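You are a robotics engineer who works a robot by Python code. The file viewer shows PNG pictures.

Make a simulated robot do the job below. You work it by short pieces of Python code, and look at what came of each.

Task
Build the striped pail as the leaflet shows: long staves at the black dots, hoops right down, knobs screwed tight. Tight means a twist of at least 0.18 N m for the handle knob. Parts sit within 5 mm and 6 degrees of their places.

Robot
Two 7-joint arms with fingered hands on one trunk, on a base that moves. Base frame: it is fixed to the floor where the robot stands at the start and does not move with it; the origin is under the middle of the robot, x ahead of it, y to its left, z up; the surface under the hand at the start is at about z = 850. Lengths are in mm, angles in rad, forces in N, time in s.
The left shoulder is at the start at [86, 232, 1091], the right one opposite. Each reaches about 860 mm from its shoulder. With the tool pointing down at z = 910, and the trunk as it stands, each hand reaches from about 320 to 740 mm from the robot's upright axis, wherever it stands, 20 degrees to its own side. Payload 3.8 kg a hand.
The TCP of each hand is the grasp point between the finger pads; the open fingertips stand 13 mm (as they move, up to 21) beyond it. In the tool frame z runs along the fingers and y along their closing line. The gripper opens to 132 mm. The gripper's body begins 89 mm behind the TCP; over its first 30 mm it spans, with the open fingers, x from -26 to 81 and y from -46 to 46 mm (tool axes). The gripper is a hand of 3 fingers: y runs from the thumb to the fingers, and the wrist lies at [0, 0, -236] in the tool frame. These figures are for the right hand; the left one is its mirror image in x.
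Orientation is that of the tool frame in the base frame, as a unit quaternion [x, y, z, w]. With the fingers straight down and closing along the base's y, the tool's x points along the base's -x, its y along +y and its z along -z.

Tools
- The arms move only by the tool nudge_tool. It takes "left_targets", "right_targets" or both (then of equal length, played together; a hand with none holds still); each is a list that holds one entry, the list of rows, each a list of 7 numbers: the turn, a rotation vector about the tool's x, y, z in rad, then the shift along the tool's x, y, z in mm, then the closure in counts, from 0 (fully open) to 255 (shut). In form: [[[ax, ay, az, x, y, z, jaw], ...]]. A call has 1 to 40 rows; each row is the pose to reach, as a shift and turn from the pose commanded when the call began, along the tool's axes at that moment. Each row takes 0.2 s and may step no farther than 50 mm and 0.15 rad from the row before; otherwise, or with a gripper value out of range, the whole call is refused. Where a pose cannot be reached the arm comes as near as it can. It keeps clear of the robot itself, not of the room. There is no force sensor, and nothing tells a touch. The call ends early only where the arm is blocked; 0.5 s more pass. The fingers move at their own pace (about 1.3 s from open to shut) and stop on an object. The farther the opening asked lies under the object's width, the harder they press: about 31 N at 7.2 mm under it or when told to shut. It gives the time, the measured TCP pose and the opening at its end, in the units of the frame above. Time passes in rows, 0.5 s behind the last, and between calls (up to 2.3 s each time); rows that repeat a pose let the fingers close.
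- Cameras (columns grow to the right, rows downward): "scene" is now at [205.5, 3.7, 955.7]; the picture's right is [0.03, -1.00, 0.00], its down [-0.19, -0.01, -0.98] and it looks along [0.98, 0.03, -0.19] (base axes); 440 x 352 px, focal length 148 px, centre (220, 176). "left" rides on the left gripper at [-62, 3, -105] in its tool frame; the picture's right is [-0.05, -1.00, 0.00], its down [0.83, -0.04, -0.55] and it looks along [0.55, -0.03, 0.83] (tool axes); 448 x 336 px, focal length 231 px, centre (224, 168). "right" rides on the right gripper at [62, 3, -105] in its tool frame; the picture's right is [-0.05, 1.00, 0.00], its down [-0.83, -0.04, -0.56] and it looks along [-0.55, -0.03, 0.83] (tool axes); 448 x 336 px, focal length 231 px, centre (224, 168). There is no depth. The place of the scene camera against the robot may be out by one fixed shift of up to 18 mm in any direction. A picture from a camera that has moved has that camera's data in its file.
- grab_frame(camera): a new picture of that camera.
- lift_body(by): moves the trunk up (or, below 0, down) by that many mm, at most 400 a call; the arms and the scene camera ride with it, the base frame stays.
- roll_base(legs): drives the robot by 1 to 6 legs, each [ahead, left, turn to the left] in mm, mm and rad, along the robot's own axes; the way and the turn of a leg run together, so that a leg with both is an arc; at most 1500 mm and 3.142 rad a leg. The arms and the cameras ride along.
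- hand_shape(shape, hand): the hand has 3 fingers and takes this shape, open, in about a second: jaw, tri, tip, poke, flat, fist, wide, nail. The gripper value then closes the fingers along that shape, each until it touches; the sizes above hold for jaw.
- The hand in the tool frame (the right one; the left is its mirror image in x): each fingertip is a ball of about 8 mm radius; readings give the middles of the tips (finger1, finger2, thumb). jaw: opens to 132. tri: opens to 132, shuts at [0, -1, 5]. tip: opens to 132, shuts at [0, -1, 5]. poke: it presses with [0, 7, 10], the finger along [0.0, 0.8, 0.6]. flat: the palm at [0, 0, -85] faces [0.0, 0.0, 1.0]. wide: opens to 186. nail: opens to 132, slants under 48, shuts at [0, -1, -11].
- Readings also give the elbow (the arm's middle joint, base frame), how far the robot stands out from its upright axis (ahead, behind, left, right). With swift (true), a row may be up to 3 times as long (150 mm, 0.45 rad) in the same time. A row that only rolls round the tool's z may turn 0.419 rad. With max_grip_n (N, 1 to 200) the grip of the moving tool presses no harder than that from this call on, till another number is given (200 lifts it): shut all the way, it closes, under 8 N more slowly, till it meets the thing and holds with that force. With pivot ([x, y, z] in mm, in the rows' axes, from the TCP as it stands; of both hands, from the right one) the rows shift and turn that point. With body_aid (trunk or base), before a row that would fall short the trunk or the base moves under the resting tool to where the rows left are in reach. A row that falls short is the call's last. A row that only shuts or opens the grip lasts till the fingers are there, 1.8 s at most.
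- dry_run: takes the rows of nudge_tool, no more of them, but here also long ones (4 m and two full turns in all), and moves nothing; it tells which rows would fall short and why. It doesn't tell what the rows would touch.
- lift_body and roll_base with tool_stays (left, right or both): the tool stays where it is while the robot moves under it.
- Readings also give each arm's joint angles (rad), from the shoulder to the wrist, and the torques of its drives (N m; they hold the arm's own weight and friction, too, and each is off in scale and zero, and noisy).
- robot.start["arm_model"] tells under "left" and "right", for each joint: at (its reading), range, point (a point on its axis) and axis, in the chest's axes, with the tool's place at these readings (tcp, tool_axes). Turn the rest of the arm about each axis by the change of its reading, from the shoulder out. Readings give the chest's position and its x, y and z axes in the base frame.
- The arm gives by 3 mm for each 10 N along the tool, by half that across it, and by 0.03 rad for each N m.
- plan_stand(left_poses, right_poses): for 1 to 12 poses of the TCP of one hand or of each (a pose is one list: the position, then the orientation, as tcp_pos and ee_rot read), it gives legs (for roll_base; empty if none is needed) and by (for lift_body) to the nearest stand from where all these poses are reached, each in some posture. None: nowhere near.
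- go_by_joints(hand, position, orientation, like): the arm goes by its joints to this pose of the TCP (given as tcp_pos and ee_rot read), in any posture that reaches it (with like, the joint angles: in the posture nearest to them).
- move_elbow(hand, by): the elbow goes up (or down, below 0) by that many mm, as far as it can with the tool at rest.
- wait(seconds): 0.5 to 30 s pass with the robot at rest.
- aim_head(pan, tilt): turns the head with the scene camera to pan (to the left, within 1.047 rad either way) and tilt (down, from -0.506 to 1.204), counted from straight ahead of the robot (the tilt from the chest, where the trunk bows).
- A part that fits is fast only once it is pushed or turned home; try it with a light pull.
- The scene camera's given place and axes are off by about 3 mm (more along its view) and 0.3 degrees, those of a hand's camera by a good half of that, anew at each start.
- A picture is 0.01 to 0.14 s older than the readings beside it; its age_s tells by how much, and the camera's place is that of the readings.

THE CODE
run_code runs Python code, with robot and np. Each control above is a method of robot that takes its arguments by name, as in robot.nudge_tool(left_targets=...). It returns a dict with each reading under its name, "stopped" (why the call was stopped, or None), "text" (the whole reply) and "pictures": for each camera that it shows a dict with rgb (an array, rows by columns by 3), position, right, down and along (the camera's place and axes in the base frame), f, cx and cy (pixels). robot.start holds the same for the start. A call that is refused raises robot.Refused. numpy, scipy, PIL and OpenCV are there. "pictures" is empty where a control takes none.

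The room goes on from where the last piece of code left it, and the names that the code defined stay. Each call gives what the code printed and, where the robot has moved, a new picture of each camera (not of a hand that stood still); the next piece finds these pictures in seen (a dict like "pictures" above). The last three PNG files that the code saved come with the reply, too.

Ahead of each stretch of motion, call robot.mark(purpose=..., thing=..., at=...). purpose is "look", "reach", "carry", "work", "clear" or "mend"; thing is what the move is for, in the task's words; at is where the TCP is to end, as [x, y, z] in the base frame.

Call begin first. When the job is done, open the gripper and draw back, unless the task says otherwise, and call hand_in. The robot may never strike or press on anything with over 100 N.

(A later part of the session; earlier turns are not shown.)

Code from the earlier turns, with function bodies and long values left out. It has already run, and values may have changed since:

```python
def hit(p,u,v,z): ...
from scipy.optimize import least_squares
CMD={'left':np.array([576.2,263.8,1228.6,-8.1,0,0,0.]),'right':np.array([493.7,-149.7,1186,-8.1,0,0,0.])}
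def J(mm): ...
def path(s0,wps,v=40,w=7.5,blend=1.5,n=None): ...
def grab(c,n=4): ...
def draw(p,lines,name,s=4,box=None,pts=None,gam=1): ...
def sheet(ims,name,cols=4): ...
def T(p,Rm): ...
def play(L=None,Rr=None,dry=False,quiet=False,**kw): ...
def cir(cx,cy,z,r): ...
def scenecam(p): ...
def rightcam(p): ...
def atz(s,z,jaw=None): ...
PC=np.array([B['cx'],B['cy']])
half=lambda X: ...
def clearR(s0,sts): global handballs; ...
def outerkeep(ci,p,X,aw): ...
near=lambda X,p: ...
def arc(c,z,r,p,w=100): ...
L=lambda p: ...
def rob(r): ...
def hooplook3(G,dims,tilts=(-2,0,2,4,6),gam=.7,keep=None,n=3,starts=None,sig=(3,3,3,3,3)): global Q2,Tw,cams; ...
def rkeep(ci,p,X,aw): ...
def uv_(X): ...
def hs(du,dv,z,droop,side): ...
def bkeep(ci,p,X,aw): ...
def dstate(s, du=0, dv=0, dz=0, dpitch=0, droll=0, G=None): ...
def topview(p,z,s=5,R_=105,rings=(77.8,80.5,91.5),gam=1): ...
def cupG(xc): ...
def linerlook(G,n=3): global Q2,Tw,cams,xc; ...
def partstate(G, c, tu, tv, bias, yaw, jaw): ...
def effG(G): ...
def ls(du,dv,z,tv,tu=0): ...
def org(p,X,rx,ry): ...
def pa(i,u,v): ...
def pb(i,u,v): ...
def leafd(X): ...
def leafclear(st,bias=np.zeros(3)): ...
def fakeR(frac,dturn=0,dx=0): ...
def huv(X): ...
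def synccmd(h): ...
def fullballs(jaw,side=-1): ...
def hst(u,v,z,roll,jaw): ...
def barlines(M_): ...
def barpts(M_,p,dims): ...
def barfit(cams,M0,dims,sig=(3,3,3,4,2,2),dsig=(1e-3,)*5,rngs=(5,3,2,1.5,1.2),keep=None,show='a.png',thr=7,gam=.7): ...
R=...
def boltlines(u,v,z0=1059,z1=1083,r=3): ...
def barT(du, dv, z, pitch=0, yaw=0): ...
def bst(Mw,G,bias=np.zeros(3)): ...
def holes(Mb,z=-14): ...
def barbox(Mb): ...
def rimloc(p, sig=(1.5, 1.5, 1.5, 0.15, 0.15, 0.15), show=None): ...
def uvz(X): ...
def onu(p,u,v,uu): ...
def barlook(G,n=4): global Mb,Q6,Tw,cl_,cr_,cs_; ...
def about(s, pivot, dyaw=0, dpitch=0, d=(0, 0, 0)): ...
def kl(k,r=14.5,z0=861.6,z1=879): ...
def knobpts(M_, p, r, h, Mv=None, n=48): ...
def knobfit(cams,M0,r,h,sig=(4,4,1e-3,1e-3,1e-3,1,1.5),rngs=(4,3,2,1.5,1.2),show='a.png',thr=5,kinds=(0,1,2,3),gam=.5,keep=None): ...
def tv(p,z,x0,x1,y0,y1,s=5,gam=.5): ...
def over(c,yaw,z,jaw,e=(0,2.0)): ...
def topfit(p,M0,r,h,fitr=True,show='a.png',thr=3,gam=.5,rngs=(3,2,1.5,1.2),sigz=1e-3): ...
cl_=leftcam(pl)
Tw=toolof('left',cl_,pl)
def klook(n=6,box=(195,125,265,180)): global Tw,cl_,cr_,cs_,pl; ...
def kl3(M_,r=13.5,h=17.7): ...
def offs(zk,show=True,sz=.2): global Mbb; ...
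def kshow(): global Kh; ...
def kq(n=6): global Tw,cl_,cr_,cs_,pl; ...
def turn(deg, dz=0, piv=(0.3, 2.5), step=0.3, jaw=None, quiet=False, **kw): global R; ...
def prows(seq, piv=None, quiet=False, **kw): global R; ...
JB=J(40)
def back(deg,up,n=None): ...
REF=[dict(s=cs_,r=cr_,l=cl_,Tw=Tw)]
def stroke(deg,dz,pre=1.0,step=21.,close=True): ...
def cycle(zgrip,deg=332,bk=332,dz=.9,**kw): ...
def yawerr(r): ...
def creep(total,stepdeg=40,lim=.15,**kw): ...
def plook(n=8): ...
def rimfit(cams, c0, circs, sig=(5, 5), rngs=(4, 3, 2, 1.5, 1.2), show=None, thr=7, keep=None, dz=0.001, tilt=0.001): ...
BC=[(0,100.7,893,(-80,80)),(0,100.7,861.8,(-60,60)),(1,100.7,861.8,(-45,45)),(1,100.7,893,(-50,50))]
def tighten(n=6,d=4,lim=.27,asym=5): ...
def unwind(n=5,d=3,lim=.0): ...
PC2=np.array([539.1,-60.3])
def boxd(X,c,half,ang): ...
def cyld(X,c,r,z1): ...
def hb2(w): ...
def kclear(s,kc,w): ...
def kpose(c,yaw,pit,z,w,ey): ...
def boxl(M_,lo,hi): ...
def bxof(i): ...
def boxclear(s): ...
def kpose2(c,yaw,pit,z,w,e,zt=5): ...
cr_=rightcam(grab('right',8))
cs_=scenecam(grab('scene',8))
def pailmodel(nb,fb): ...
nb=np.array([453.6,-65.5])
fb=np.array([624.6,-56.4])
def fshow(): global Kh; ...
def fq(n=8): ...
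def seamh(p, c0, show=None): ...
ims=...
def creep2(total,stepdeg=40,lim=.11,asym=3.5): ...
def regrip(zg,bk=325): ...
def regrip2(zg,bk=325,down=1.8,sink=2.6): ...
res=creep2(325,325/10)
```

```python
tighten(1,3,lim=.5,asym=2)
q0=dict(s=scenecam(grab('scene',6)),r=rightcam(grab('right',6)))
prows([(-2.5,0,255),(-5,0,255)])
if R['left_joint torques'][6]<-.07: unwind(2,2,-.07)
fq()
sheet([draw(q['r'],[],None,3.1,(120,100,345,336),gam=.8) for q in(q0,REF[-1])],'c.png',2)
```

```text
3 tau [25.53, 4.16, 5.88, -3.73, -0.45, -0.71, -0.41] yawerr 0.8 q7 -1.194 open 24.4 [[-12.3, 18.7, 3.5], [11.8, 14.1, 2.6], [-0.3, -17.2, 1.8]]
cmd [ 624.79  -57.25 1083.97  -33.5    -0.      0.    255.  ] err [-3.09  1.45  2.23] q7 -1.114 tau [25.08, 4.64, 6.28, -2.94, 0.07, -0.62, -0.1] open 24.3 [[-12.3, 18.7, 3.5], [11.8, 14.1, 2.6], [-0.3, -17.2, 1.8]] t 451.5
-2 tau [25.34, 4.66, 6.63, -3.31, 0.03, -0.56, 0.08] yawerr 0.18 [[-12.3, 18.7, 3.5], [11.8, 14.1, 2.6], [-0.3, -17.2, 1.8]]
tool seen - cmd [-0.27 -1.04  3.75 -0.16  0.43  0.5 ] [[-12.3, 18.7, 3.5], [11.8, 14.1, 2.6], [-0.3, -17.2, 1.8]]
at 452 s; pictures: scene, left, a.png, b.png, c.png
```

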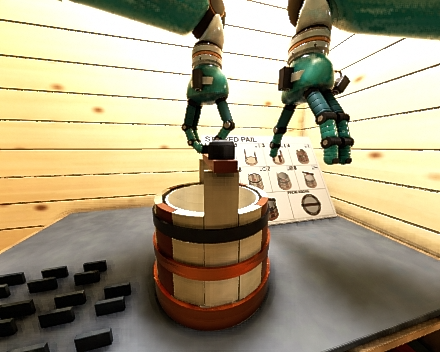

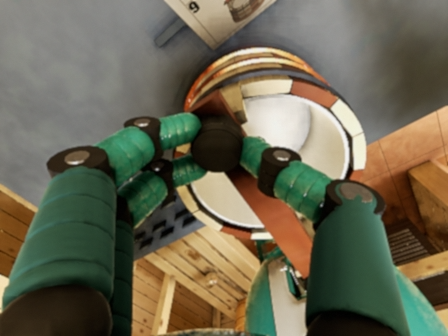

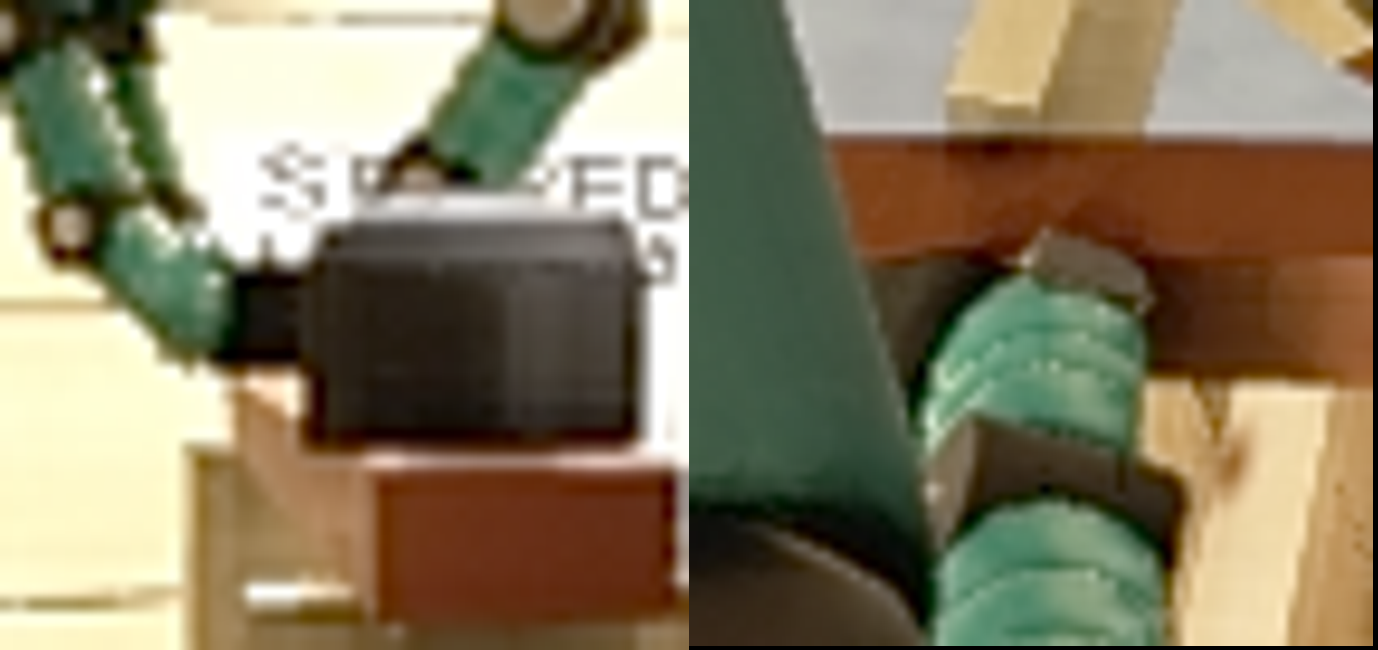

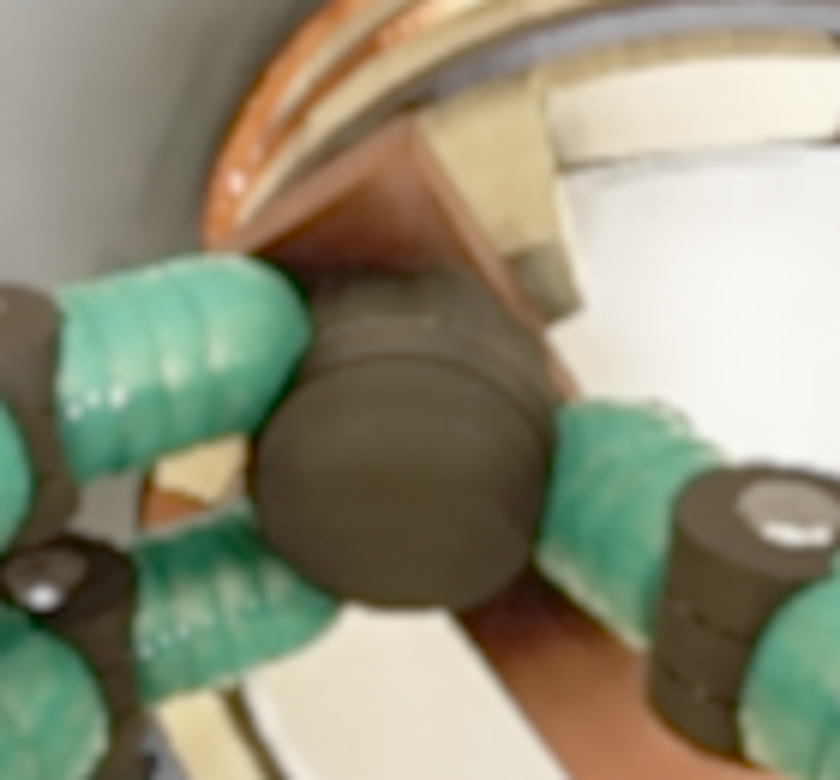

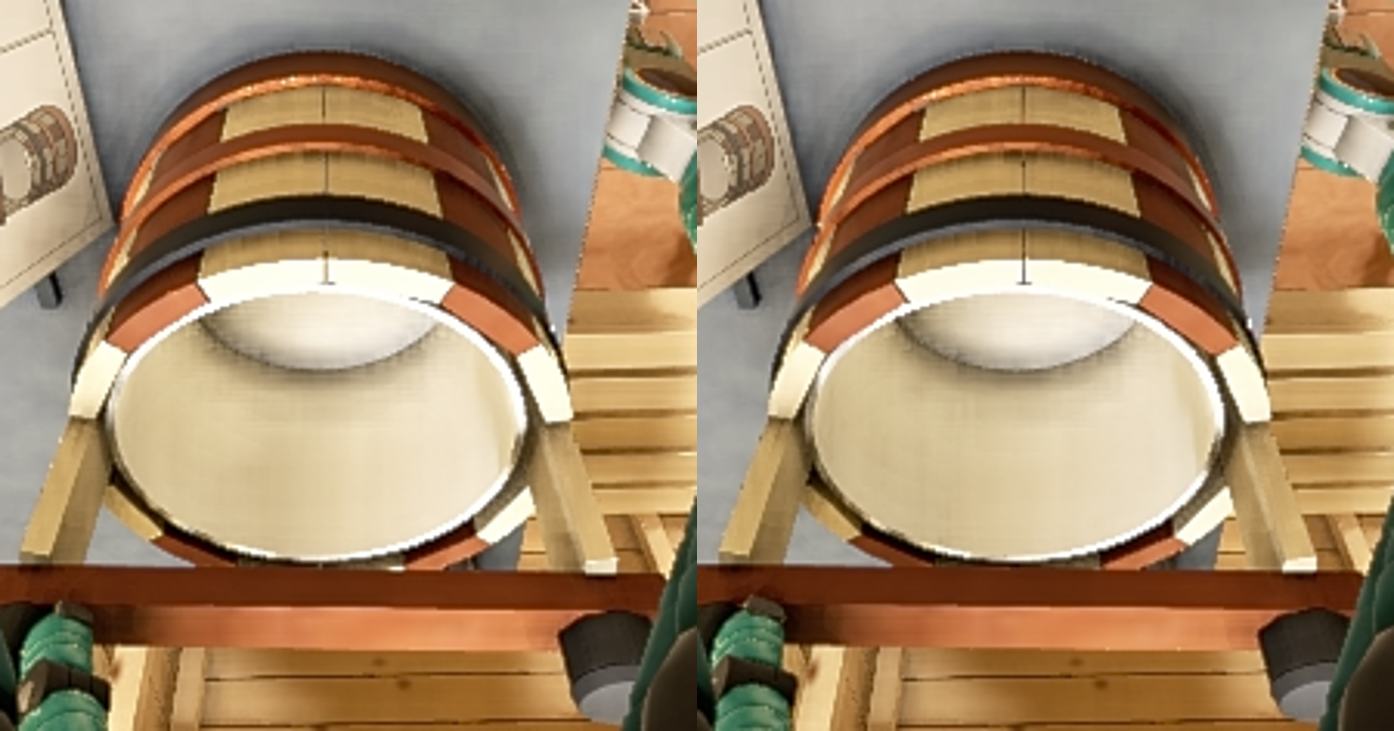

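```python
s0=CMD['left'].copy()
a=atz(s0,s0[2]+.5,J(24));b=atz(s0,s0[2]+2,J(34));c=atz(s0,s0[2]+5,J(46))
d=atz(c,1125,J(60));e=np.array([600,-35,1185,-20,0,0,0.])
rows=[a,b,c]+list(path(c,[d,e],v=24,blend=1.5))
robot.mark(purpose='clear',thing='second handle knob',at=list(map(float,e[:3])))
play(rows)
klook(10);REF.append(dict(s=cs_,r=cr_,l=cl_,Tw=Tw))
sheet([draw(REF[i]['s'],[],None,4.6,(140,125,290,340),gam=.8) for i in(2,-1)],'a.png',2)
draw(cr_,[],'b.png',4.5,(100,100,350,336),gam=.8)
draw(cl_,[],'c.png',5,(110,0,350,200),gam=.8)
```

```text
left cmd [ 600.  -35. 1185.  -20.    0.    0.    0.] err [-1.3  0.6  2.2] rot(deg) [-0.38 -0.17  0.3 ] open 131.7 elbow [429.3, 196.1, 1332.7]
    q [2.039, 0.641, -1.288, 1.047, -1.26, 1.836, -0.876] tau [23.61, 3.78, 5.48, -3.63, -0.07, -0.09, 0.04]
right cmd [ 552. -218. 1075.   97.    0.    0.    0.] err [ 0.8 -0.7 -0.1] rot(deg) [0.16 0.01 0.22] open 131.0 elbow [354.1, -409.5, 1191.6]
    q [1.515, 0.716, -0.787, 1.459, 1.468, -1.993, -2.395] tau [13.21, 3.77, 6.49, 1.54, 0.22, -0.02, -0.07]
t 455.3 stopped None
tool seen - cmd [-0.87  0.48  3.26  0.15  0.43 -0.17] [[-12.1, 74.2, 5.3], [13.2, 73.4, 4.6], [0.1, -74.7, 4.3]]
at 455 s; pictures: scene, left, a.png, b.png, c.png
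```

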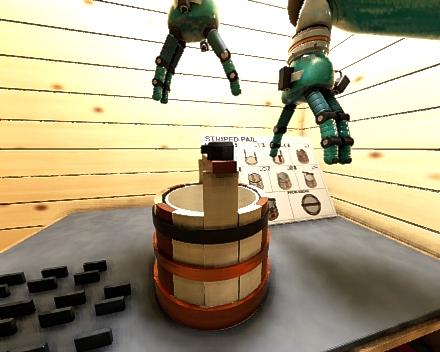

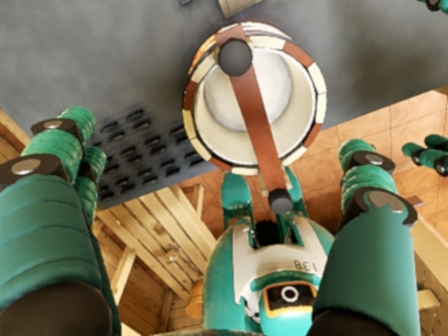

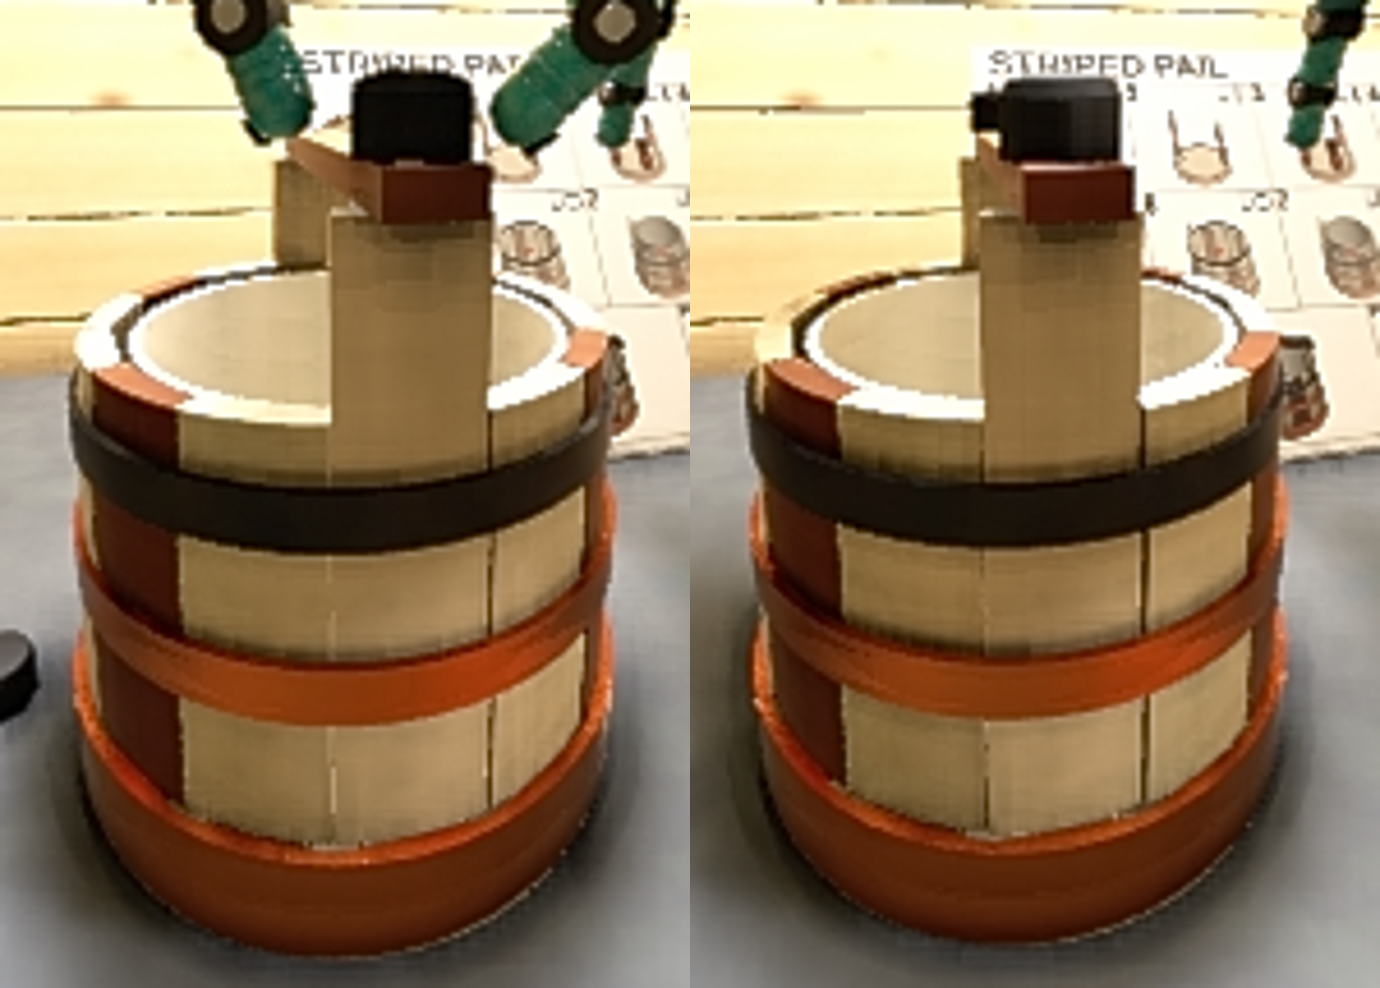

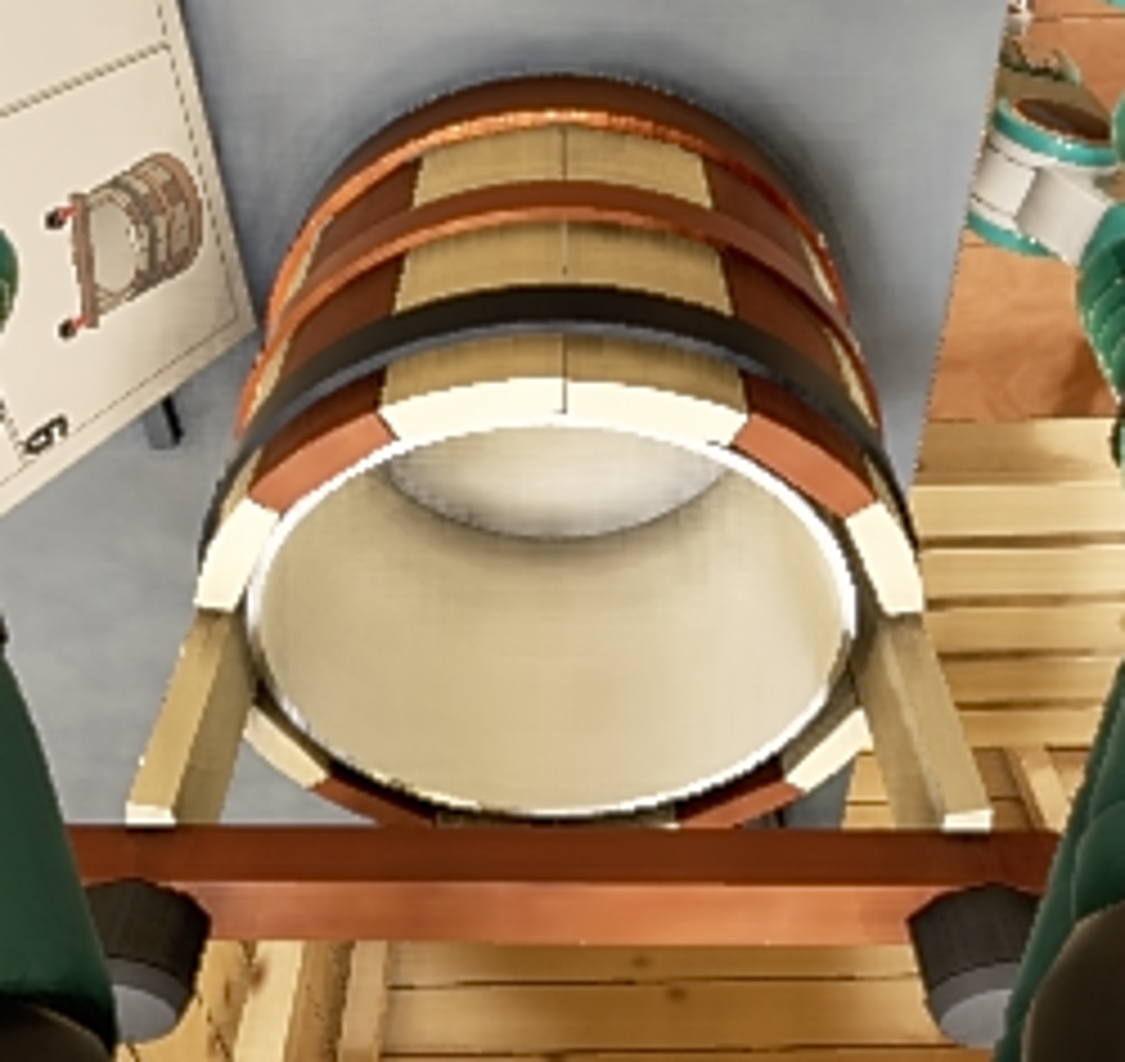

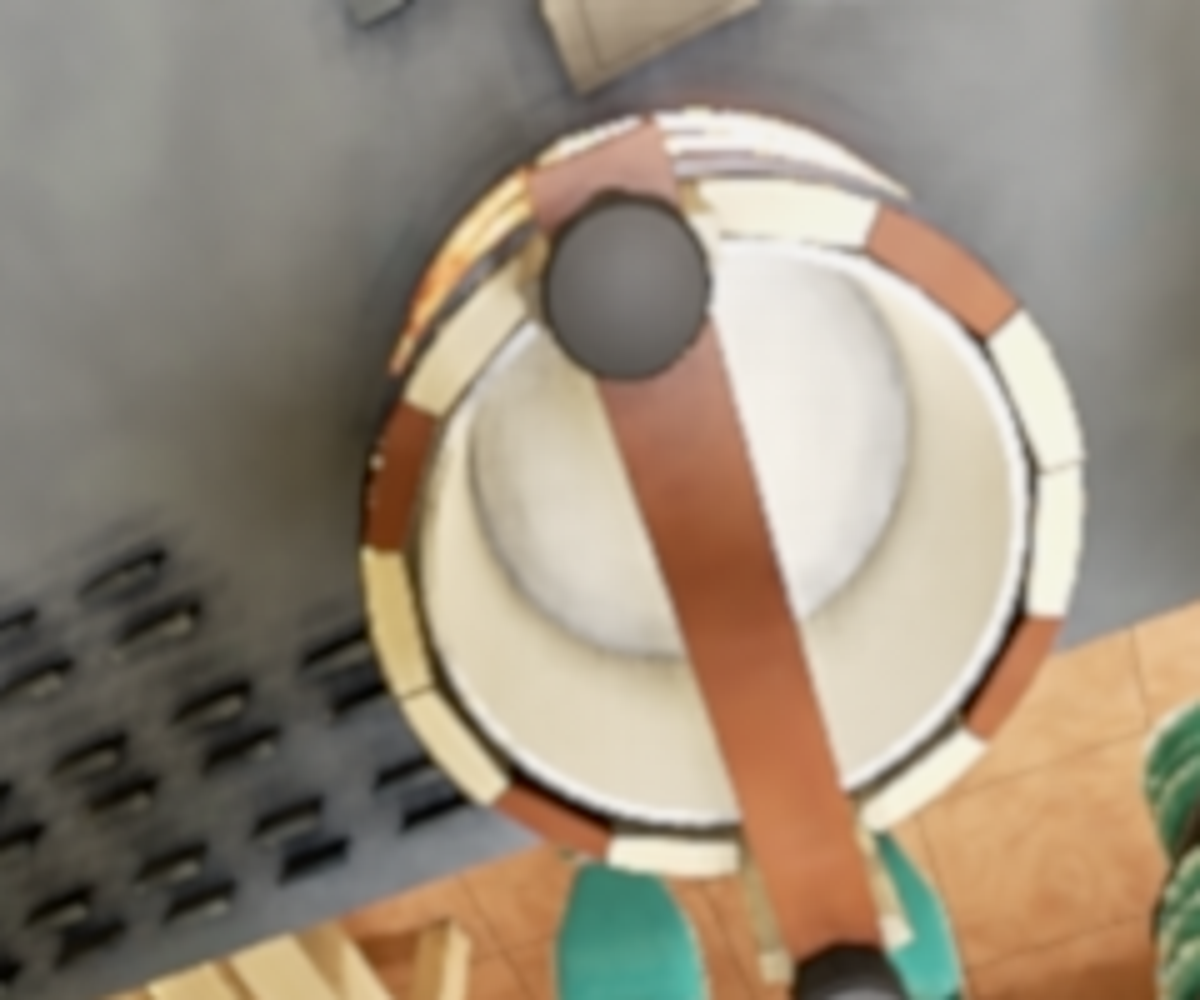

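```python
from scipy.optimize import minimize
def rz(cams,c,pts):
    # radius and height of a level circle about c through picked pixels of several cameras
    def f(x): return [np.linalg.norm(hit(cams[i],u,v,x[1])[:2]-c)-x[0] for i,u,v in pts]
    s=least_squares(f,[95,950]);return s.x
cams=[cs_,cr_];old_=[REF[2]['s'],REF[2]['r']]
cN,_=rimfit(cams,PC2,BC);cO,_=rimfit(old_,PC,BC)
S=lambda x,y:(0,140+(x-690)/4.6,125+y/4.6);Rc=lambda x,y:(1,100+x/4.5,100+y/4.5)
E={'red bottom':rz(cams,cN,[S(1010,717),Rc(565,181)]),'red top':rz(cams,cN,[S(1010,664),Rc(565,207)]),'black bottom':rz(cams,cN,[S(1010,547),Rc(565,285)]),'black top':rz(cams,cN,[S(1010,489),Rc(565,319)]),'stave top':rz(cams,cN,[S(950,421),Rc(565,377)])}
print(E)
for nm in('red bottom','black bottom'):
    r_,z=E[nm];C_=[(0,r_,z,(-62,62)),(1,r_,z,(-50,50))]
    for lab,cm,c in(('before',old_,cO),('now',cams,cN)):
        print(nm,lab,end=' ');cc,x=rimfit(cm,c,C_,sig=(2,2),dz=2,tilt=.02,rngs=(2,1.5,1.2),show='a.png' if nm[0]=='r' else 'b.png');print('   off base centre',(cc-c).round(1))
# top view from the left hand
cL,_=rimfit([cl_],cN,[(0,91.3,1009,(20,340))],rngs=(3,2,1.5),dz=1.5);print('stave ring off base',(cL-cN).round(1))
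cI,_=rimfit([cl_],cL,[(0,77.8,1004,(60,300))],rngs=(2,1.5,1.2),dz=1.5);print('liner off ring',(cI-cL).round(1))
Kf,_=topfit(cl_,T([625,-57,1070.8],np.eye(3)),12.85,17.9,show=None,fitr=False,rngs=(4,3,2,1.5));Kn,_=topfit(cl_,T([454,-65,1070.8],np.eye(3)),12.85,17.9,show=None,fitr=False,rngs=(4,3,2,1.5))
d=Kf[:2,3]-Kn[:2,3];print('handle angle',np.degrees(np.arctan2(d[1],d[0])).round(1),'length',np.linalg.norm(d).round(1),'middle off ring',((Kf[:2,3]+Kn[:2,3])/2-cL).round(1),'off base',((Kf[:2,3]+Kn[:2,3])/2-cN).round(1))
Mh,L_=pailmodel(cN-85.8*np.array([np.cos(.052),np.sin(.052)]),cN+85.8*np.array([np.cos(.052),np.sin(.052)]))
L_+=[(cir(*cN,1009,r_),(0,255,0)) for r_ in(80.5,91.5)]
draw(cs_,L_,'c.png',8,(145,130,280,240),gam=.7)
```

```text
centre [540.5 -59.8] dz 0.0 slope deg [-0.01 -0.  ] [70, 63, 70, 68] mad 0.3
centre [536.9 -64.1] dz 0.0 slope deg [-0.01 -0.  ] [69, 66, 70, 70] mad 0.4
{'red bottom': array([ 97.53, 931.59]), 'red top': array([ 98.66, 948.17]), 'black bottom': array([ 93.72, 976.9 ]), 'black top': array([ 95.79, 993.81]), 'stave top': array([ 45.45, 949.15])}
red bottom before centre [536.1 -65.4] dz 0.3 slope deg [-0.09 -0.16] [67, 68] mad 0.1
   off base centre [-0.9 -1.2]
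red bottom now centre [539.5 -60.6] dz 0.1 slope deg [ 0.08 -0.42] [66, 68] mad 0.09
   off base centre [-1.  -0.8]
black bottom before centre [535.2 -65.1] dz -0.9 slope deg [-0.82 -0.48] [67, 67] mad 0.13
   off base centre [-1.7 -1. ]
black bottom now centre [538.9 -60.5] dz -1.1 slope deg [-1.   -0.73] [69, 66] mad 0.14
   off base centre [-1.7 -0.6]
centre [540.4 -59.8] dz -0.5 slope deg [0. 0.] [59] mad 0.19
stave ring off base [-0.2 -0. ]
centre [541.9 -61.1] dz 0.3 slope deg [0. 0.] [64] mad 0.13
liner off ring [ 1.6 -1.3]
top fit [ 625.24  -54.8  1070.8 ] r 12.85 57 mad 0.4
top fit [ 455.    -64.64 1070.8 ] r 12.85 34 mad 0.09
handle angle 3.3 length 170.5 middle off ring [-0.3  0.1] off base [-0.4  0.1]
at 455 s; pictures: a.png, b.png, c.png
```

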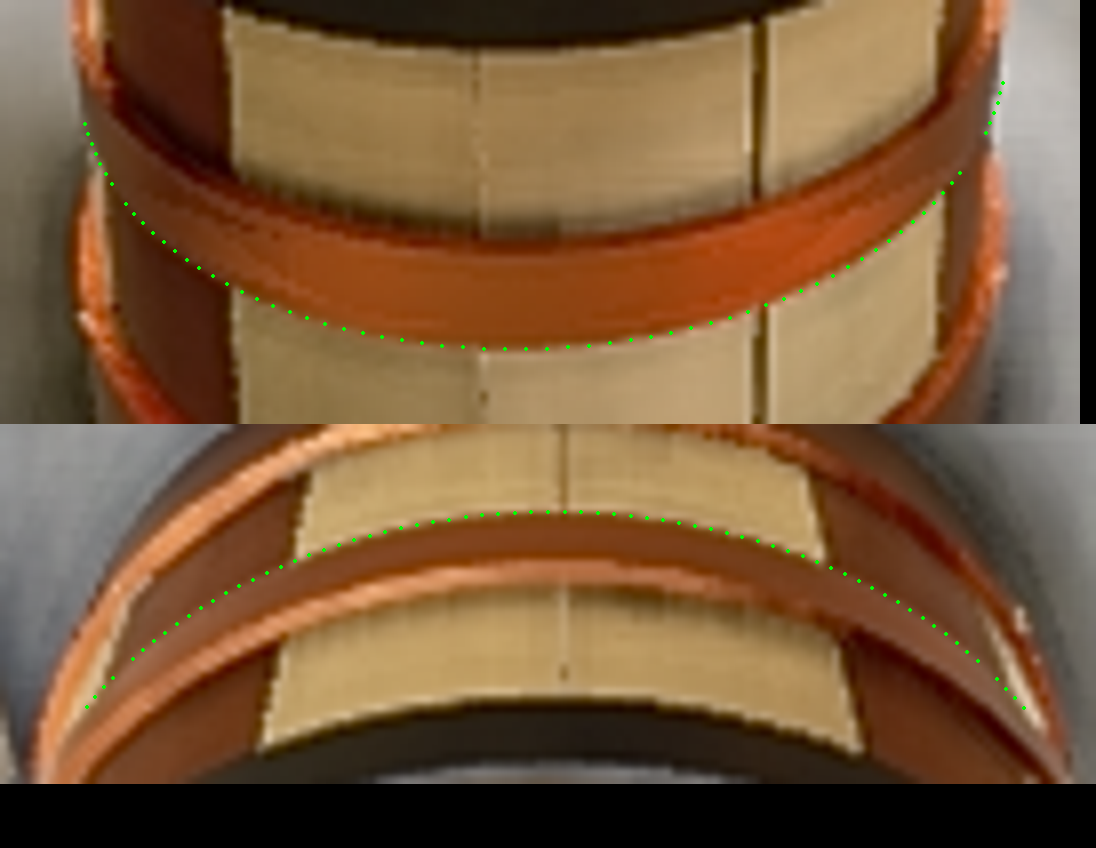

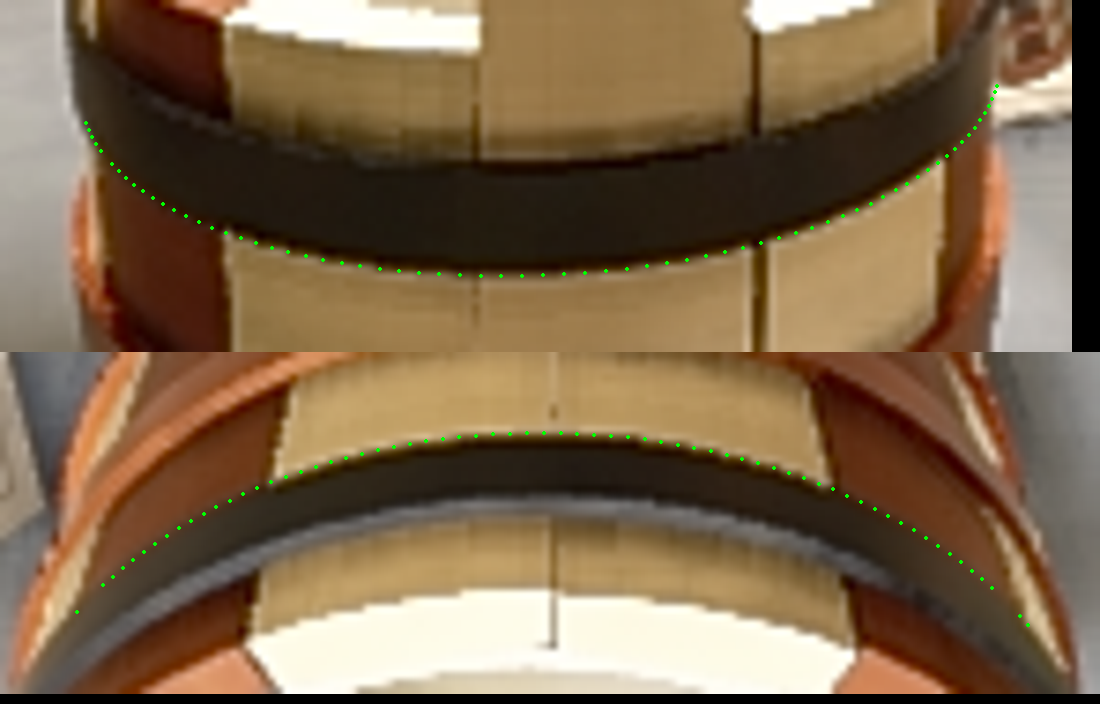

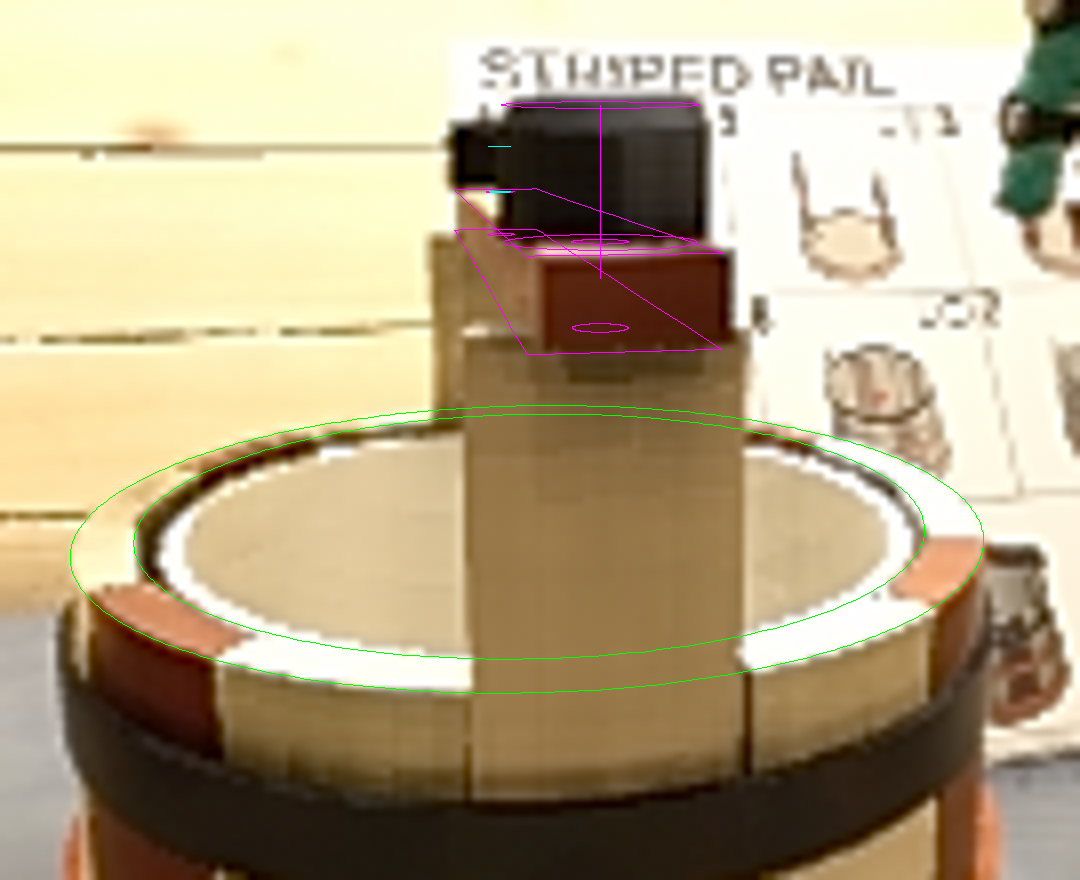

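Request:
hand_in()

```text
Handed in.
```

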